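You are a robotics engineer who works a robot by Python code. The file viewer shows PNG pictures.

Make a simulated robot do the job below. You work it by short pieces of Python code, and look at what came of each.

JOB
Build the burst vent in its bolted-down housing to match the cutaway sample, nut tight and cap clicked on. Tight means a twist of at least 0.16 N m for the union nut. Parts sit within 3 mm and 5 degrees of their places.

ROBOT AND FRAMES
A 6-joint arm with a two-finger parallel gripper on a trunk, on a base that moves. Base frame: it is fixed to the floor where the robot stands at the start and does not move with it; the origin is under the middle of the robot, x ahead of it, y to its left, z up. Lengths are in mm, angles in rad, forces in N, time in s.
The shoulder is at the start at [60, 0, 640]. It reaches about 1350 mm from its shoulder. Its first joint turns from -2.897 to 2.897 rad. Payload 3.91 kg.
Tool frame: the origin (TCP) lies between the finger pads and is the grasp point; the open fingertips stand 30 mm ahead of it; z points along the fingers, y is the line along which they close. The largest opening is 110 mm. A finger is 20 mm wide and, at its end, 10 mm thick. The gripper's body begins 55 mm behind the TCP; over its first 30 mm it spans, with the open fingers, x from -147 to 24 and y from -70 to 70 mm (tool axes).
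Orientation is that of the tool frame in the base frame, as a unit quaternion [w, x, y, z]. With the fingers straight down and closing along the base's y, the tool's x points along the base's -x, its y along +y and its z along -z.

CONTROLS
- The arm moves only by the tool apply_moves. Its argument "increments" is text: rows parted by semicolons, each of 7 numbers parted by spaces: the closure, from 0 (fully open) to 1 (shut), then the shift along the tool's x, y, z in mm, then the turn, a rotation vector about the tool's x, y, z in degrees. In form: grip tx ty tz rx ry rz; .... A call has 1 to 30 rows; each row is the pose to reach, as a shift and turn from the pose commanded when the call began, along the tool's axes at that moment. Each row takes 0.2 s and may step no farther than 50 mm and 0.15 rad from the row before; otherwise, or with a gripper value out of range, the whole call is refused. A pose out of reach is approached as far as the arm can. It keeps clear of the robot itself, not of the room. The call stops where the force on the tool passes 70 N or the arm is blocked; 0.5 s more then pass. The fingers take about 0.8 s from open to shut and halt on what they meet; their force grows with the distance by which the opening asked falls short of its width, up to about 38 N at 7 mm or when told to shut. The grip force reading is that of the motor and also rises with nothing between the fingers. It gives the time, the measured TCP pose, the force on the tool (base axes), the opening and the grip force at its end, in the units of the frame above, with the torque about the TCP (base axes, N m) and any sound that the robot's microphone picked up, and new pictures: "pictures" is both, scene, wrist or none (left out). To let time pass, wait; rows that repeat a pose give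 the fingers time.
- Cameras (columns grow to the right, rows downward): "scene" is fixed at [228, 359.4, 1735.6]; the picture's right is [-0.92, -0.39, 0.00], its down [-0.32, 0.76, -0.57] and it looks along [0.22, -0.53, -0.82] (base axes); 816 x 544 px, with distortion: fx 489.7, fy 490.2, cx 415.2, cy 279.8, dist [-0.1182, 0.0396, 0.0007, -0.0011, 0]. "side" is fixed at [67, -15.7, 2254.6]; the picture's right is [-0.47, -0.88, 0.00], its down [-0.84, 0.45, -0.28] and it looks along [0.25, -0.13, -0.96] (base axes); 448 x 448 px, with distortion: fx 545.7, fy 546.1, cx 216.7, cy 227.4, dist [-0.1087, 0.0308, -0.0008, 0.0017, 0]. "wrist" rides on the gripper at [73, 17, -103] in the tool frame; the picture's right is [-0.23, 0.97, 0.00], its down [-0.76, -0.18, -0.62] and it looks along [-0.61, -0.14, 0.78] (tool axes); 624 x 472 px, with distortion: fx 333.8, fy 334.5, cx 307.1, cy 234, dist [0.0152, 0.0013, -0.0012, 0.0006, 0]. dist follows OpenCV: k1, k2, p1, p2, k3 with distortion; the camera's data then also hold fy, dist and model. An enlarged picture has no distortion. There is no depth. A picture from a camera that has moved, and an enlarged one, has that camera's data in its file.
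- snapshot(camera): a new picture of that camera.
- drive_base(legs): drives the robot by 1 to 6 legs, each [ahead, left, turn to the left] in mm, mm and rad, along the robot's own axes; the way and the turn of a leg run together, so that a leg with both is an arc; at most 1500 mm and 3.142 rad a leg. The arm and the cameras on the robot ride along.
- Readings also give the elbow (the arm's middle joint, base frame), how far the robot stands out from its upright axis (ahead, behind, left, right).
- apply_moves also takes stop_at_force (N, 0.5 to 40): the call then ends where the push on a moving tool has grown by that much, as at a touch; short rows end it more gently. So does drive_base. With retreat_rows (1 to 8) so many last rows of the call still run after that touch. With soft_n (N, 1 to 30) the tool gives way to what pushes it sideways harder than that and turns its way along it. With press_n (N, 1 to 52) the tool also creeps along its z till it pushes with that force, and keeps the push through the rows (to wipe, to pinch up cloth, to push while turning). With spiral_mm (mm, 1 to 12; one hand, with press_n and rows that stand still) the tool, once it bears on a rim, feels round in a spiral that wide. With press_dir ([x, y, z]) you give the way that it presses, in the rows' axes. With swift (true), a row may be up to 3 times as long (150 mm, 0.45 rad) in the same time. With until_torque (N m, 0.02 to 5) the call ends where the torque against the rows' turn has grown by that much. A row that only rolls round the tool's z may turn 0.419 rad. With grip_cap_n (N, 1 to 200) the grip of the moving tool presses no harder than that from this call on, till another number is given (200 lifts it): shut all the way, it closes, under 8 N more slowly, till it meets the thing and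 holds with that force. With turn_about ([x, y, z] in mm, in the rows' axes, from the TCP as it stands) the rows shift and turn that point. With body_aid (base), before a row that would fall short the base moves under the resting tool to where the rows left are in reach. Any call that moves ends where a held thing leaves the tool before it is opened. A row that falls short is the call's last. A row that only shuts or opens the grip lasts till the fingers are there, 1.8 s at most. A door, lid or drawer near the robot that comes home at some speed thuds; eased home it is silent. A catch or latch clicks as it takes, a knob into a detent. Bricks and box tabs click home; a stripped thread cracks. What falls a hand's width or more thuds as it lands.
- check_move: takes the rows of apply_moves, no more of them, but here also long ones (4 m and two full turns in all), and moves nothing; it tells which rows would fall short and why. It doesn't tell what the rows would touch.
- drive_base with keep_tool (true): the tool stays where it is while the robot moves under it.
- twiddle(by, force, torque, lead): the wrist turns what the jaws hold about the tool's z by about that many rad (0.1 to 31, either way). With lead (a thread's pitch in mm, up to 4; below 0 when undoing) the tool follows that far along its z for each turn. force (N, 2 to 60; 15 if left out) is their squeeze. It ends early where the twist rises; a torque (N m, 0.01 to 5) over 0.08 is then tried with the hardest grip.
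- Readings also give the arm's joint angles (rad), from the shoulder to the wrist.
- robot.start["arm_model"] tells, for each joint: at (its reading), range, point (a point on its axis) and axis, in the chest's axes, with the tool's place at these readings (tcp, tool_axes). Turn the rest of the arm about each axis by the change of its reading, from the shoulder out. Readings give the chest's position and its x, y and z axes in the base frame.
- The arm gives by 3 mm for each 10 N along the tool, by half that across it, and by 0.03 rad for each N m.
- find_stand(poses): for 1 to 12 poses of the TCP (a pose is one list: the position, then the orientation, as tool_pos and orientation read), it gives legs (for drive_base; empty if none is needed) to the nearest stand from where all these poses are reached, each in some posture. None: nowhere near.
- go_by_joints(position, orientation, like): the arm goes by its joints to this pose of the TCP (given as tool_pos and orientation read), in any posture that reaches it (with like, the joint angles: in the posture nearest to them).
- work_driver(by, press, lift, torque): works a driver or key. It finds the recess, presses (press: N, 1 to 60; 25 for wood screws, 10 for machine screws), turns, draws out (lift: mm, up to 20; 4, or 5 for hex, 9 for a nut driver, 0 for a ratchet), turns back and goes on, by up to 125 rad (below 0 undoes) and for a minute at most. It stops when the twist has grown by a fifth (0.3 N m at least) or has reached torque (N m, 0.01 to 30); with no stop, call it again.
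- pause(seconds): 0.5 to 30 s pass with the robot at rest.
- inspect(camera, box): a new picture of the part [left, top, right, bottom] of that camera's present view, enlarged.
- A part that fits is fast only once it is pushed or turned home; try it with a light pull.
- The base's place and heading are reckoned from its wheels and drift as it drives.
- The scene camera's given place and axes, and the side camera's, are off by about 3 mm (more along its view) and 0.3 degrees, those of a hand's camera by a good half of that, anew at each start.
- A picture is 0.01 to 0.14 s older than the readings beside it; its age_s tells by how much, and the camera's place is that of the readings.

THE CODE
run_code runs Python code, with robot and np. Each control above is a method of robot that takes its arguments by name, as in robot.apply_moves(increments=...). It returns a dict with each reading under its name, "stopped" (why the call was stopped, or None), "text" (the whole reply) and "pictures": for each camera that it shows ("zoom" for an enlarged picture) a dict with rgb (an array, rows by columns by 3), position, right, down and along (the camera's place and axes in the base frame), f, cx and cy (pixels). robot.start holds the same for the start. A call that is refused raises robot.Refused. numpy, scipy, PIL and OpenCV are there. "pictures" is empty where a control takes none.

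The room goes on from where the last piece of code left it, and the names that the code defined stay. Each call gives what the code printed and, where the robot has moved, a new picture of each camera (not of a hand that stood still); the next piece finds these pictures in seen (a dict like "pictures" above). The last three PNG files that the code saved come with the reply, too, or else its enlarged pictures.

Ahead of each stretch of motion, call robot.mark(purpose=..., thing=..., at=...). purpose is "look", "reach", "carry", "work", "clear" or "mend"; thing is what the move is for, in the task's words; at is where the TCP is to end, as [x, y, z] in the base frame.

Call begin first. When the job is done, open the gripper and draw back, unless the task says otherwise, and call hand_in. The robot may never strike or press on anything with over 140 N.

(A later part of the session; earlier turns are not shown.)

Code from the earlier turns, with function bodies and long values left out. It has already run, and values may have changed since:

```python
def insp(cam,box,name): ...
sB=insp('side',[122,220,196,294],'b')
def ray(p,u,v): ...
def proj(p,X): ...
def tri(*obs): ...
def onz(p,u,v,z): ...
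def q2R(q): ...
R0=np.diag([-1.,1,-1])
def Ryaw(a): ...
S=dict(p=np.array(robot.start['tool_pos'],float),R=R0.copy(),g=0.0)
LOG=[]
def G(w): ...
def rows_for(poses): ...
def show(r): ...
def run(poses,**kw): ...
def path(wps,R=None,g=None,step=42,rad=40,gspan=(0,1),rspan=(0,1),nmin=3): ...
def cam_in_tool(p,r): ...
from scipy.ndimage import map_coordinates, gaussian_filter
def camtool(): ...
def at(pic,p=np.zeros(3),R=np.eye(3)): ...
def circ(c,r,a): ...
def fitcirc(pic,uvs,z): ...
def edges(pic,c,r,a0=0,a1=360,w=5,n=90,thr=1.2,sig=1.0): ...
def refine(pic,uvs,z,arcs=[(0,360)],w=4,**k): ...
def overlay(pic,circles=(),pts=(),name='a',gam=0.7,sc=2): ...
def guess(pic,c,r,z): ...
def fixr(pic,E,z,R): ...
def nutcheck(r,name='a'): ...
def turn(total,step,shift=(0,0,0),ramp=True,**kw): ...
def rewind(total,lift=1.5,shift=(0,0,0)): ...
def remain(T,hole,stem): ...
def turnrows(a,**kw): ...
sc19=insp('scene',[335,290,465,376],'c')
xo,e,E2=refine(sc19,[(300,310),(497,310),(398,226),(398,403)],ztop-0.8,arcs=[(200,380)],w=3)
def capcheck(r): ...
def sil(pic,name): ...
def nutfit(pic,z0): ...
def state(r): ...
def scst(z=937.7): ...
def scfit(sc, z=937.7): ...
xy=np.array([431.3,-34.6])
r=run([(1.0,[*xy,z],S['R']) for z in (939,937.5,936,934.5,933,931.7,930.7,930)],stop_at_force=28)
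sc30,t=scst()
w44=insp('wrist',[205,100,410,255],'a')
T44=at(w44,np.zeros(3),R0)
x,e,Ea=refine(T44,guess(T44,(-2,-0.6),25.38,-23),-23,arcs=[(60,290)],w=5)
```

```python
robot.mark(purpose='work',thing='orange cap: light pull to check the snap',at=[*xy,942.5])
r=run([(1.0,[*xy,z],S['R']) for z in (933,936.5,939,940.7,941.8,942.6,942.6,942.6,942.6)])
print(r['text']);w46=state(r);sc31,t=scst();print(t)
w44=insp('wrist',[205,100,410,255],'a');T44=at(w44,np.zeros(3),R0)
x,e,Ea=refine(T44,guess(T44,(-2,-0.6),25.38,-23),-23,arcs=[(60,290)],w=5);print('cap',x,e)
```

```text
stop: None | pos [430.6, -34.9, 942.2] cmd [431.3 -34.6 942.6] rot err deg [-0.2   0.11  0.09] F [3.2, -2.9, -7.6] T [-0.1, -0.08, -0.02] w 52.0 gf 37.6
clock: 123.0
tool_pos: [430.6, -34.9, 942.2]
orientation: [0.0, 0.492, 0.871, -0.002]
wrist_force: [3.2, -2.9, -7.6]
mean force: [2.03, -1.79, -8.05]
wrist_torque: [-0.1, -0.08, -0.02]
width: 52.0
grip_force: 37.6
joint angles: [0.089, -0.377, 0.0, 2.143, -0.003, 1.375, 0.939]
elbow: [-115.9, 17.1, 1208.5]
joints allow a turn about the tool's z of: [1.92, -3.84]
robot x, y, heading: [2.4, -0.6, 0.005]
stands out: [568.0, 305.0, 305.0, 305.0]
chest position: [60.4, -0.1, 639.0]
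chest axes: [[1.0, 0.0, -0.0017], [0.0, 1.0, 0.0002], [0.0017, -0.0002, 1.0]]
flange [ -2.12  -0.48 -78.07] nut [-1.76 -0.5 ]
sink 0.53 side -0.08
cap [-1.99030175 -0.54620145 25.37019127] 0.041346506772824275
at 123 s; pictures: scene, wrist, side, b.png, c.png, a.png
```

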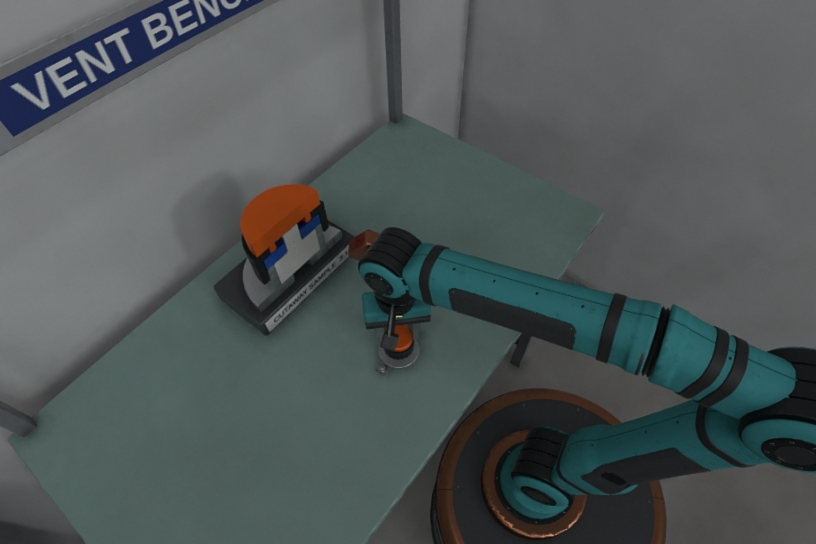

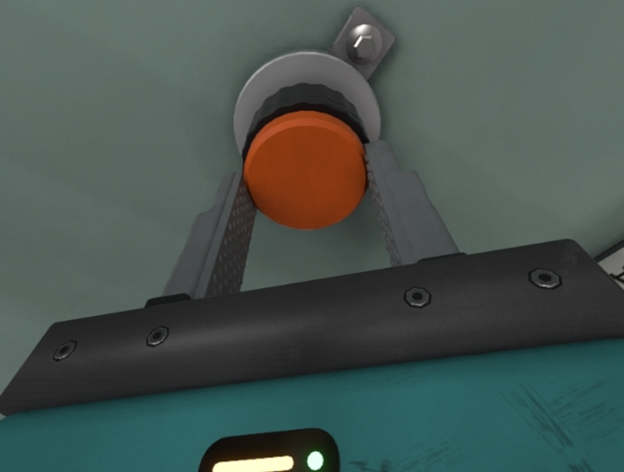

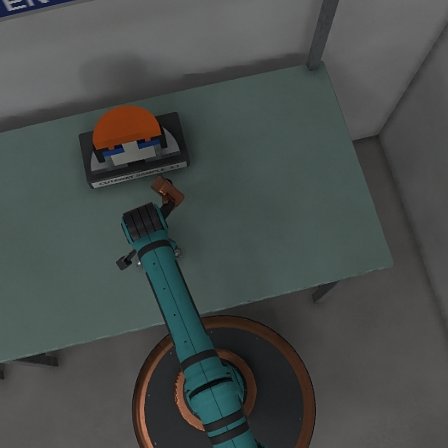

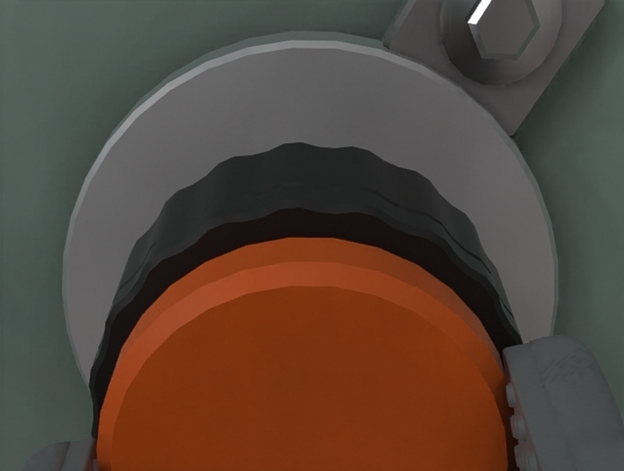

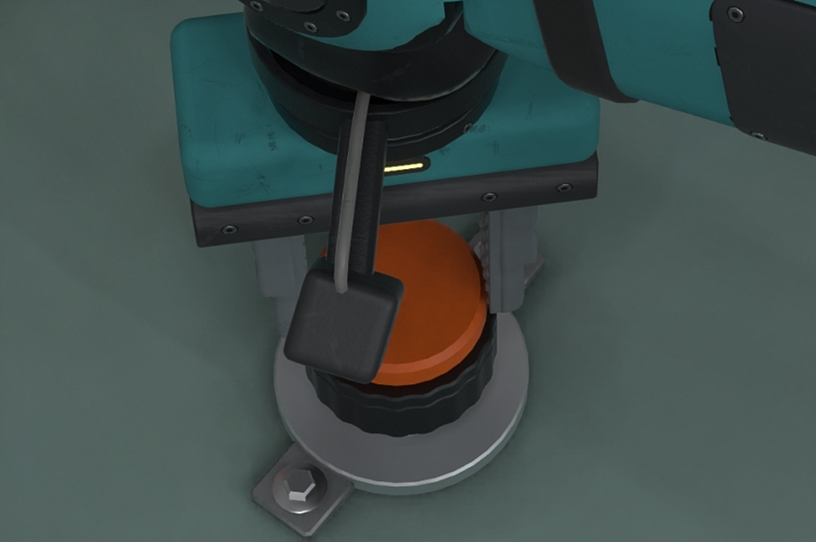

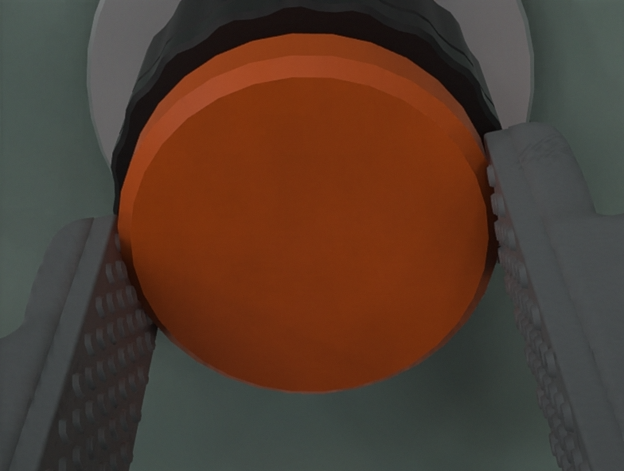

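```python
robot.mark(purpose='clear',thing='finished burst vent',at=[390,-230,1080])
r=run([(G(72),S['p'],S['R'])]);print([l for l in r['text'].split('\n') if 'heard' in l])
r=run(path([[*xy,1030],[390,-230,1080]],g=0.0,rad=50,gspan=(0.1,0.8)));print([l for l in r['text'].split('\n') if 'heard' in l])
fs=insp('scene',[335,290,465,376],'a');fd=insp('side',[122,215,196,289],'b');fS=insp('scene',[220,170,370,320],'c')
print([ (i,l) for i,(_,q) in enumerate(LOG) for l in q['text'].split('\n') if 'heard' in l])
```

```text
stop: None | pos [430.5, -35.3, 942.3] cmd [431.3 -34.6 942.6] rot err deg [-0.2   0.11  0.09] F [0.0, -0.8, -0.2] T [0.01, -0.01, -0.02] w 72.3 gf 0.2
[]
stop: None | pos [388.1, -229.1, 1080.8] cmd [ 390. -230. 1080.] rot err deg [-0.04  0.16 -0.06] F [0.4, 0.5, 0.0] T [-0.01, -0.01, 0.01] w 109.9 gf 0.1
[]
[(40, 'heard: snap')]
at 127 s; pictures: scene, wrist, side, a.png, b.png, c.png
```

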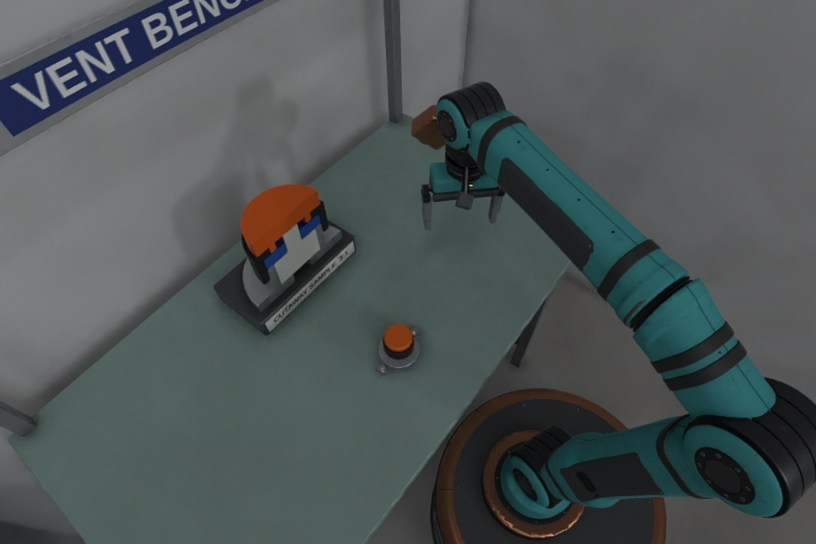

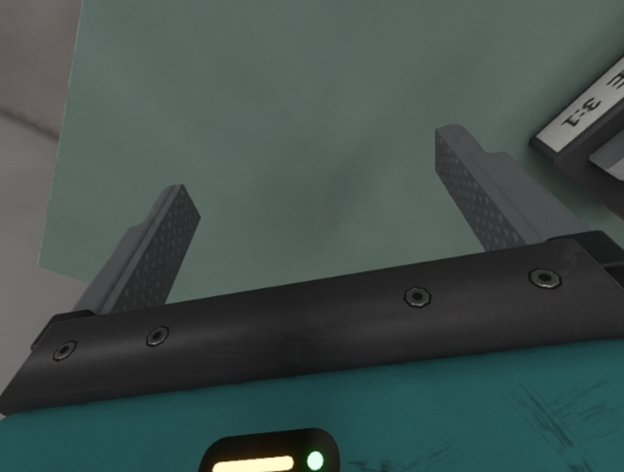

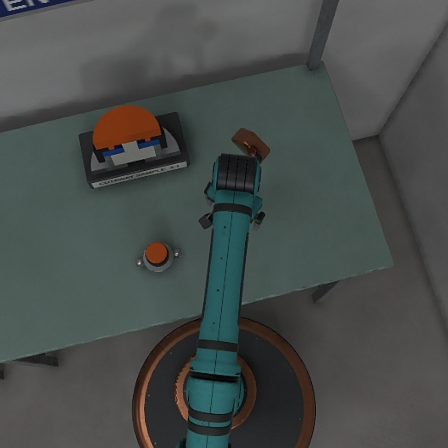

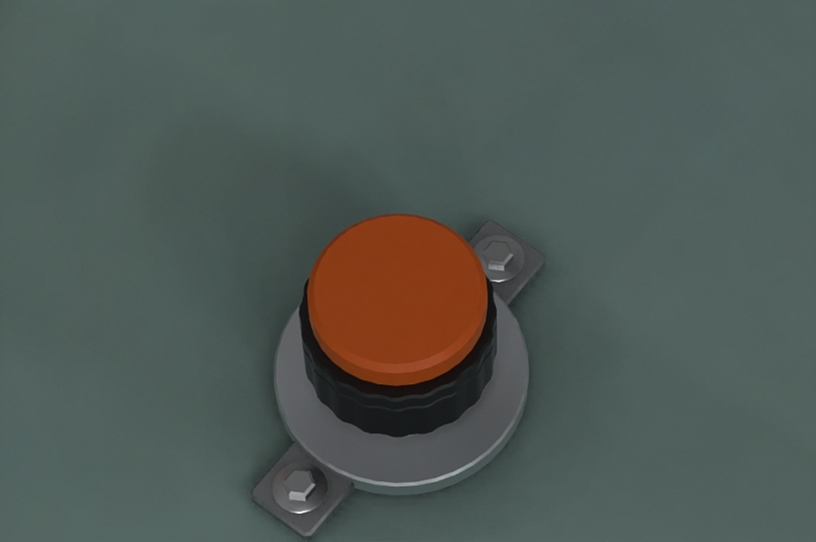

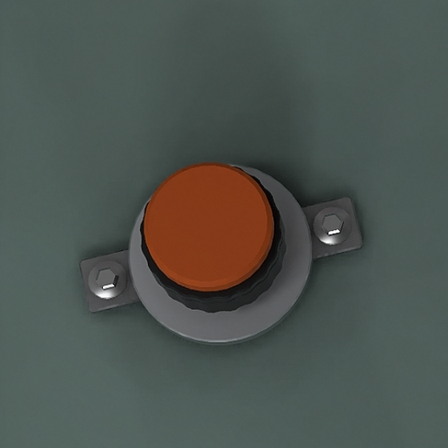

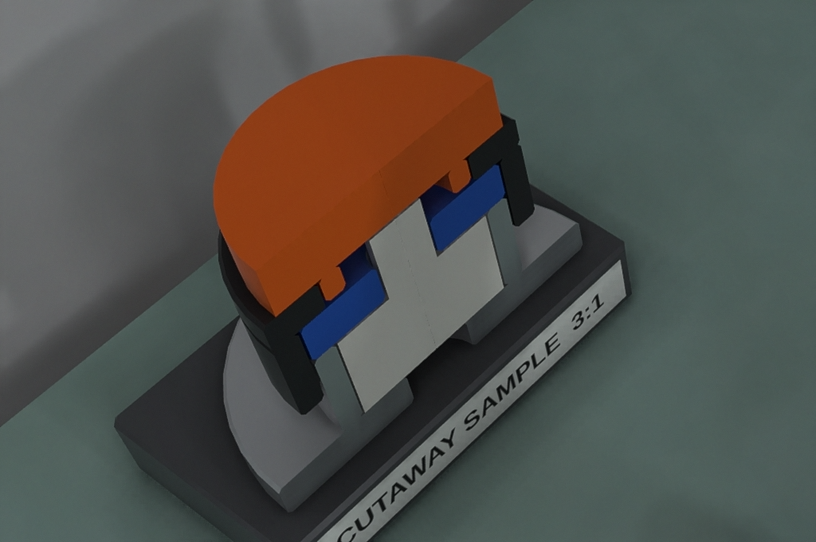

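```python
x,e,E=refine(fs,[(309,293),(486,293),(398,213),(398,373)],914,arcs=[(210,380),(90,150)],w=2.5);print(x,e)
zs=np.arange(908,920,0.1)
for nm,c in [('housing axis',np.array([429.62,-33.34])),('nut axis',xo[:2])]:
    d=[np.linalg.norm(fitcirc(fs,E,z)[0][:2]-c) for z in zs];z=zs[np.argmin(d)]
    print(nm,'cap top above rim',round(z+2-887.3,1),'(sample 27.5 to 28.2) side offset',round(min(d),2))
x,e,E=refine(fd,[(145,226),(273,226),(209,163),(209,288)],914,arcs=[(-100,80)],w=2.5)
d=[np.linalg.norm(fitcirc(fd,E,z)[0][:2]-onz(sB,216,207.5,887.3)[:2]) for z in zs];print('side',x.round(2),round(zs[np.argmin(d)]+2-887.3,1),round(min(d),2))
print('nut unchanged',np.abs(gaussian_filter(fs['rgb'][400:445,320:480].astype(float),1)-gaussian_filter(sc19['rgb'][400:445,320:480].astype(float),1)).max())
```

```text
[429.71096887 -33.89770086  27.24292639] 0.049041819797763314
housing axis cap top above rim 29.7 (sample 27.5 to 28.2) side offset 0.17
nut axis cap top above rim 29.3 (sample 27.5 to 28.2) side offset 0.12
side [431.95 -37.83  27.11] 27.4 0.9
nut unchanged 8.432296652304366
at 127 s; pictures: none, as the robot has not moved
```

Request:
hand_in()

```text
Handed in.
```

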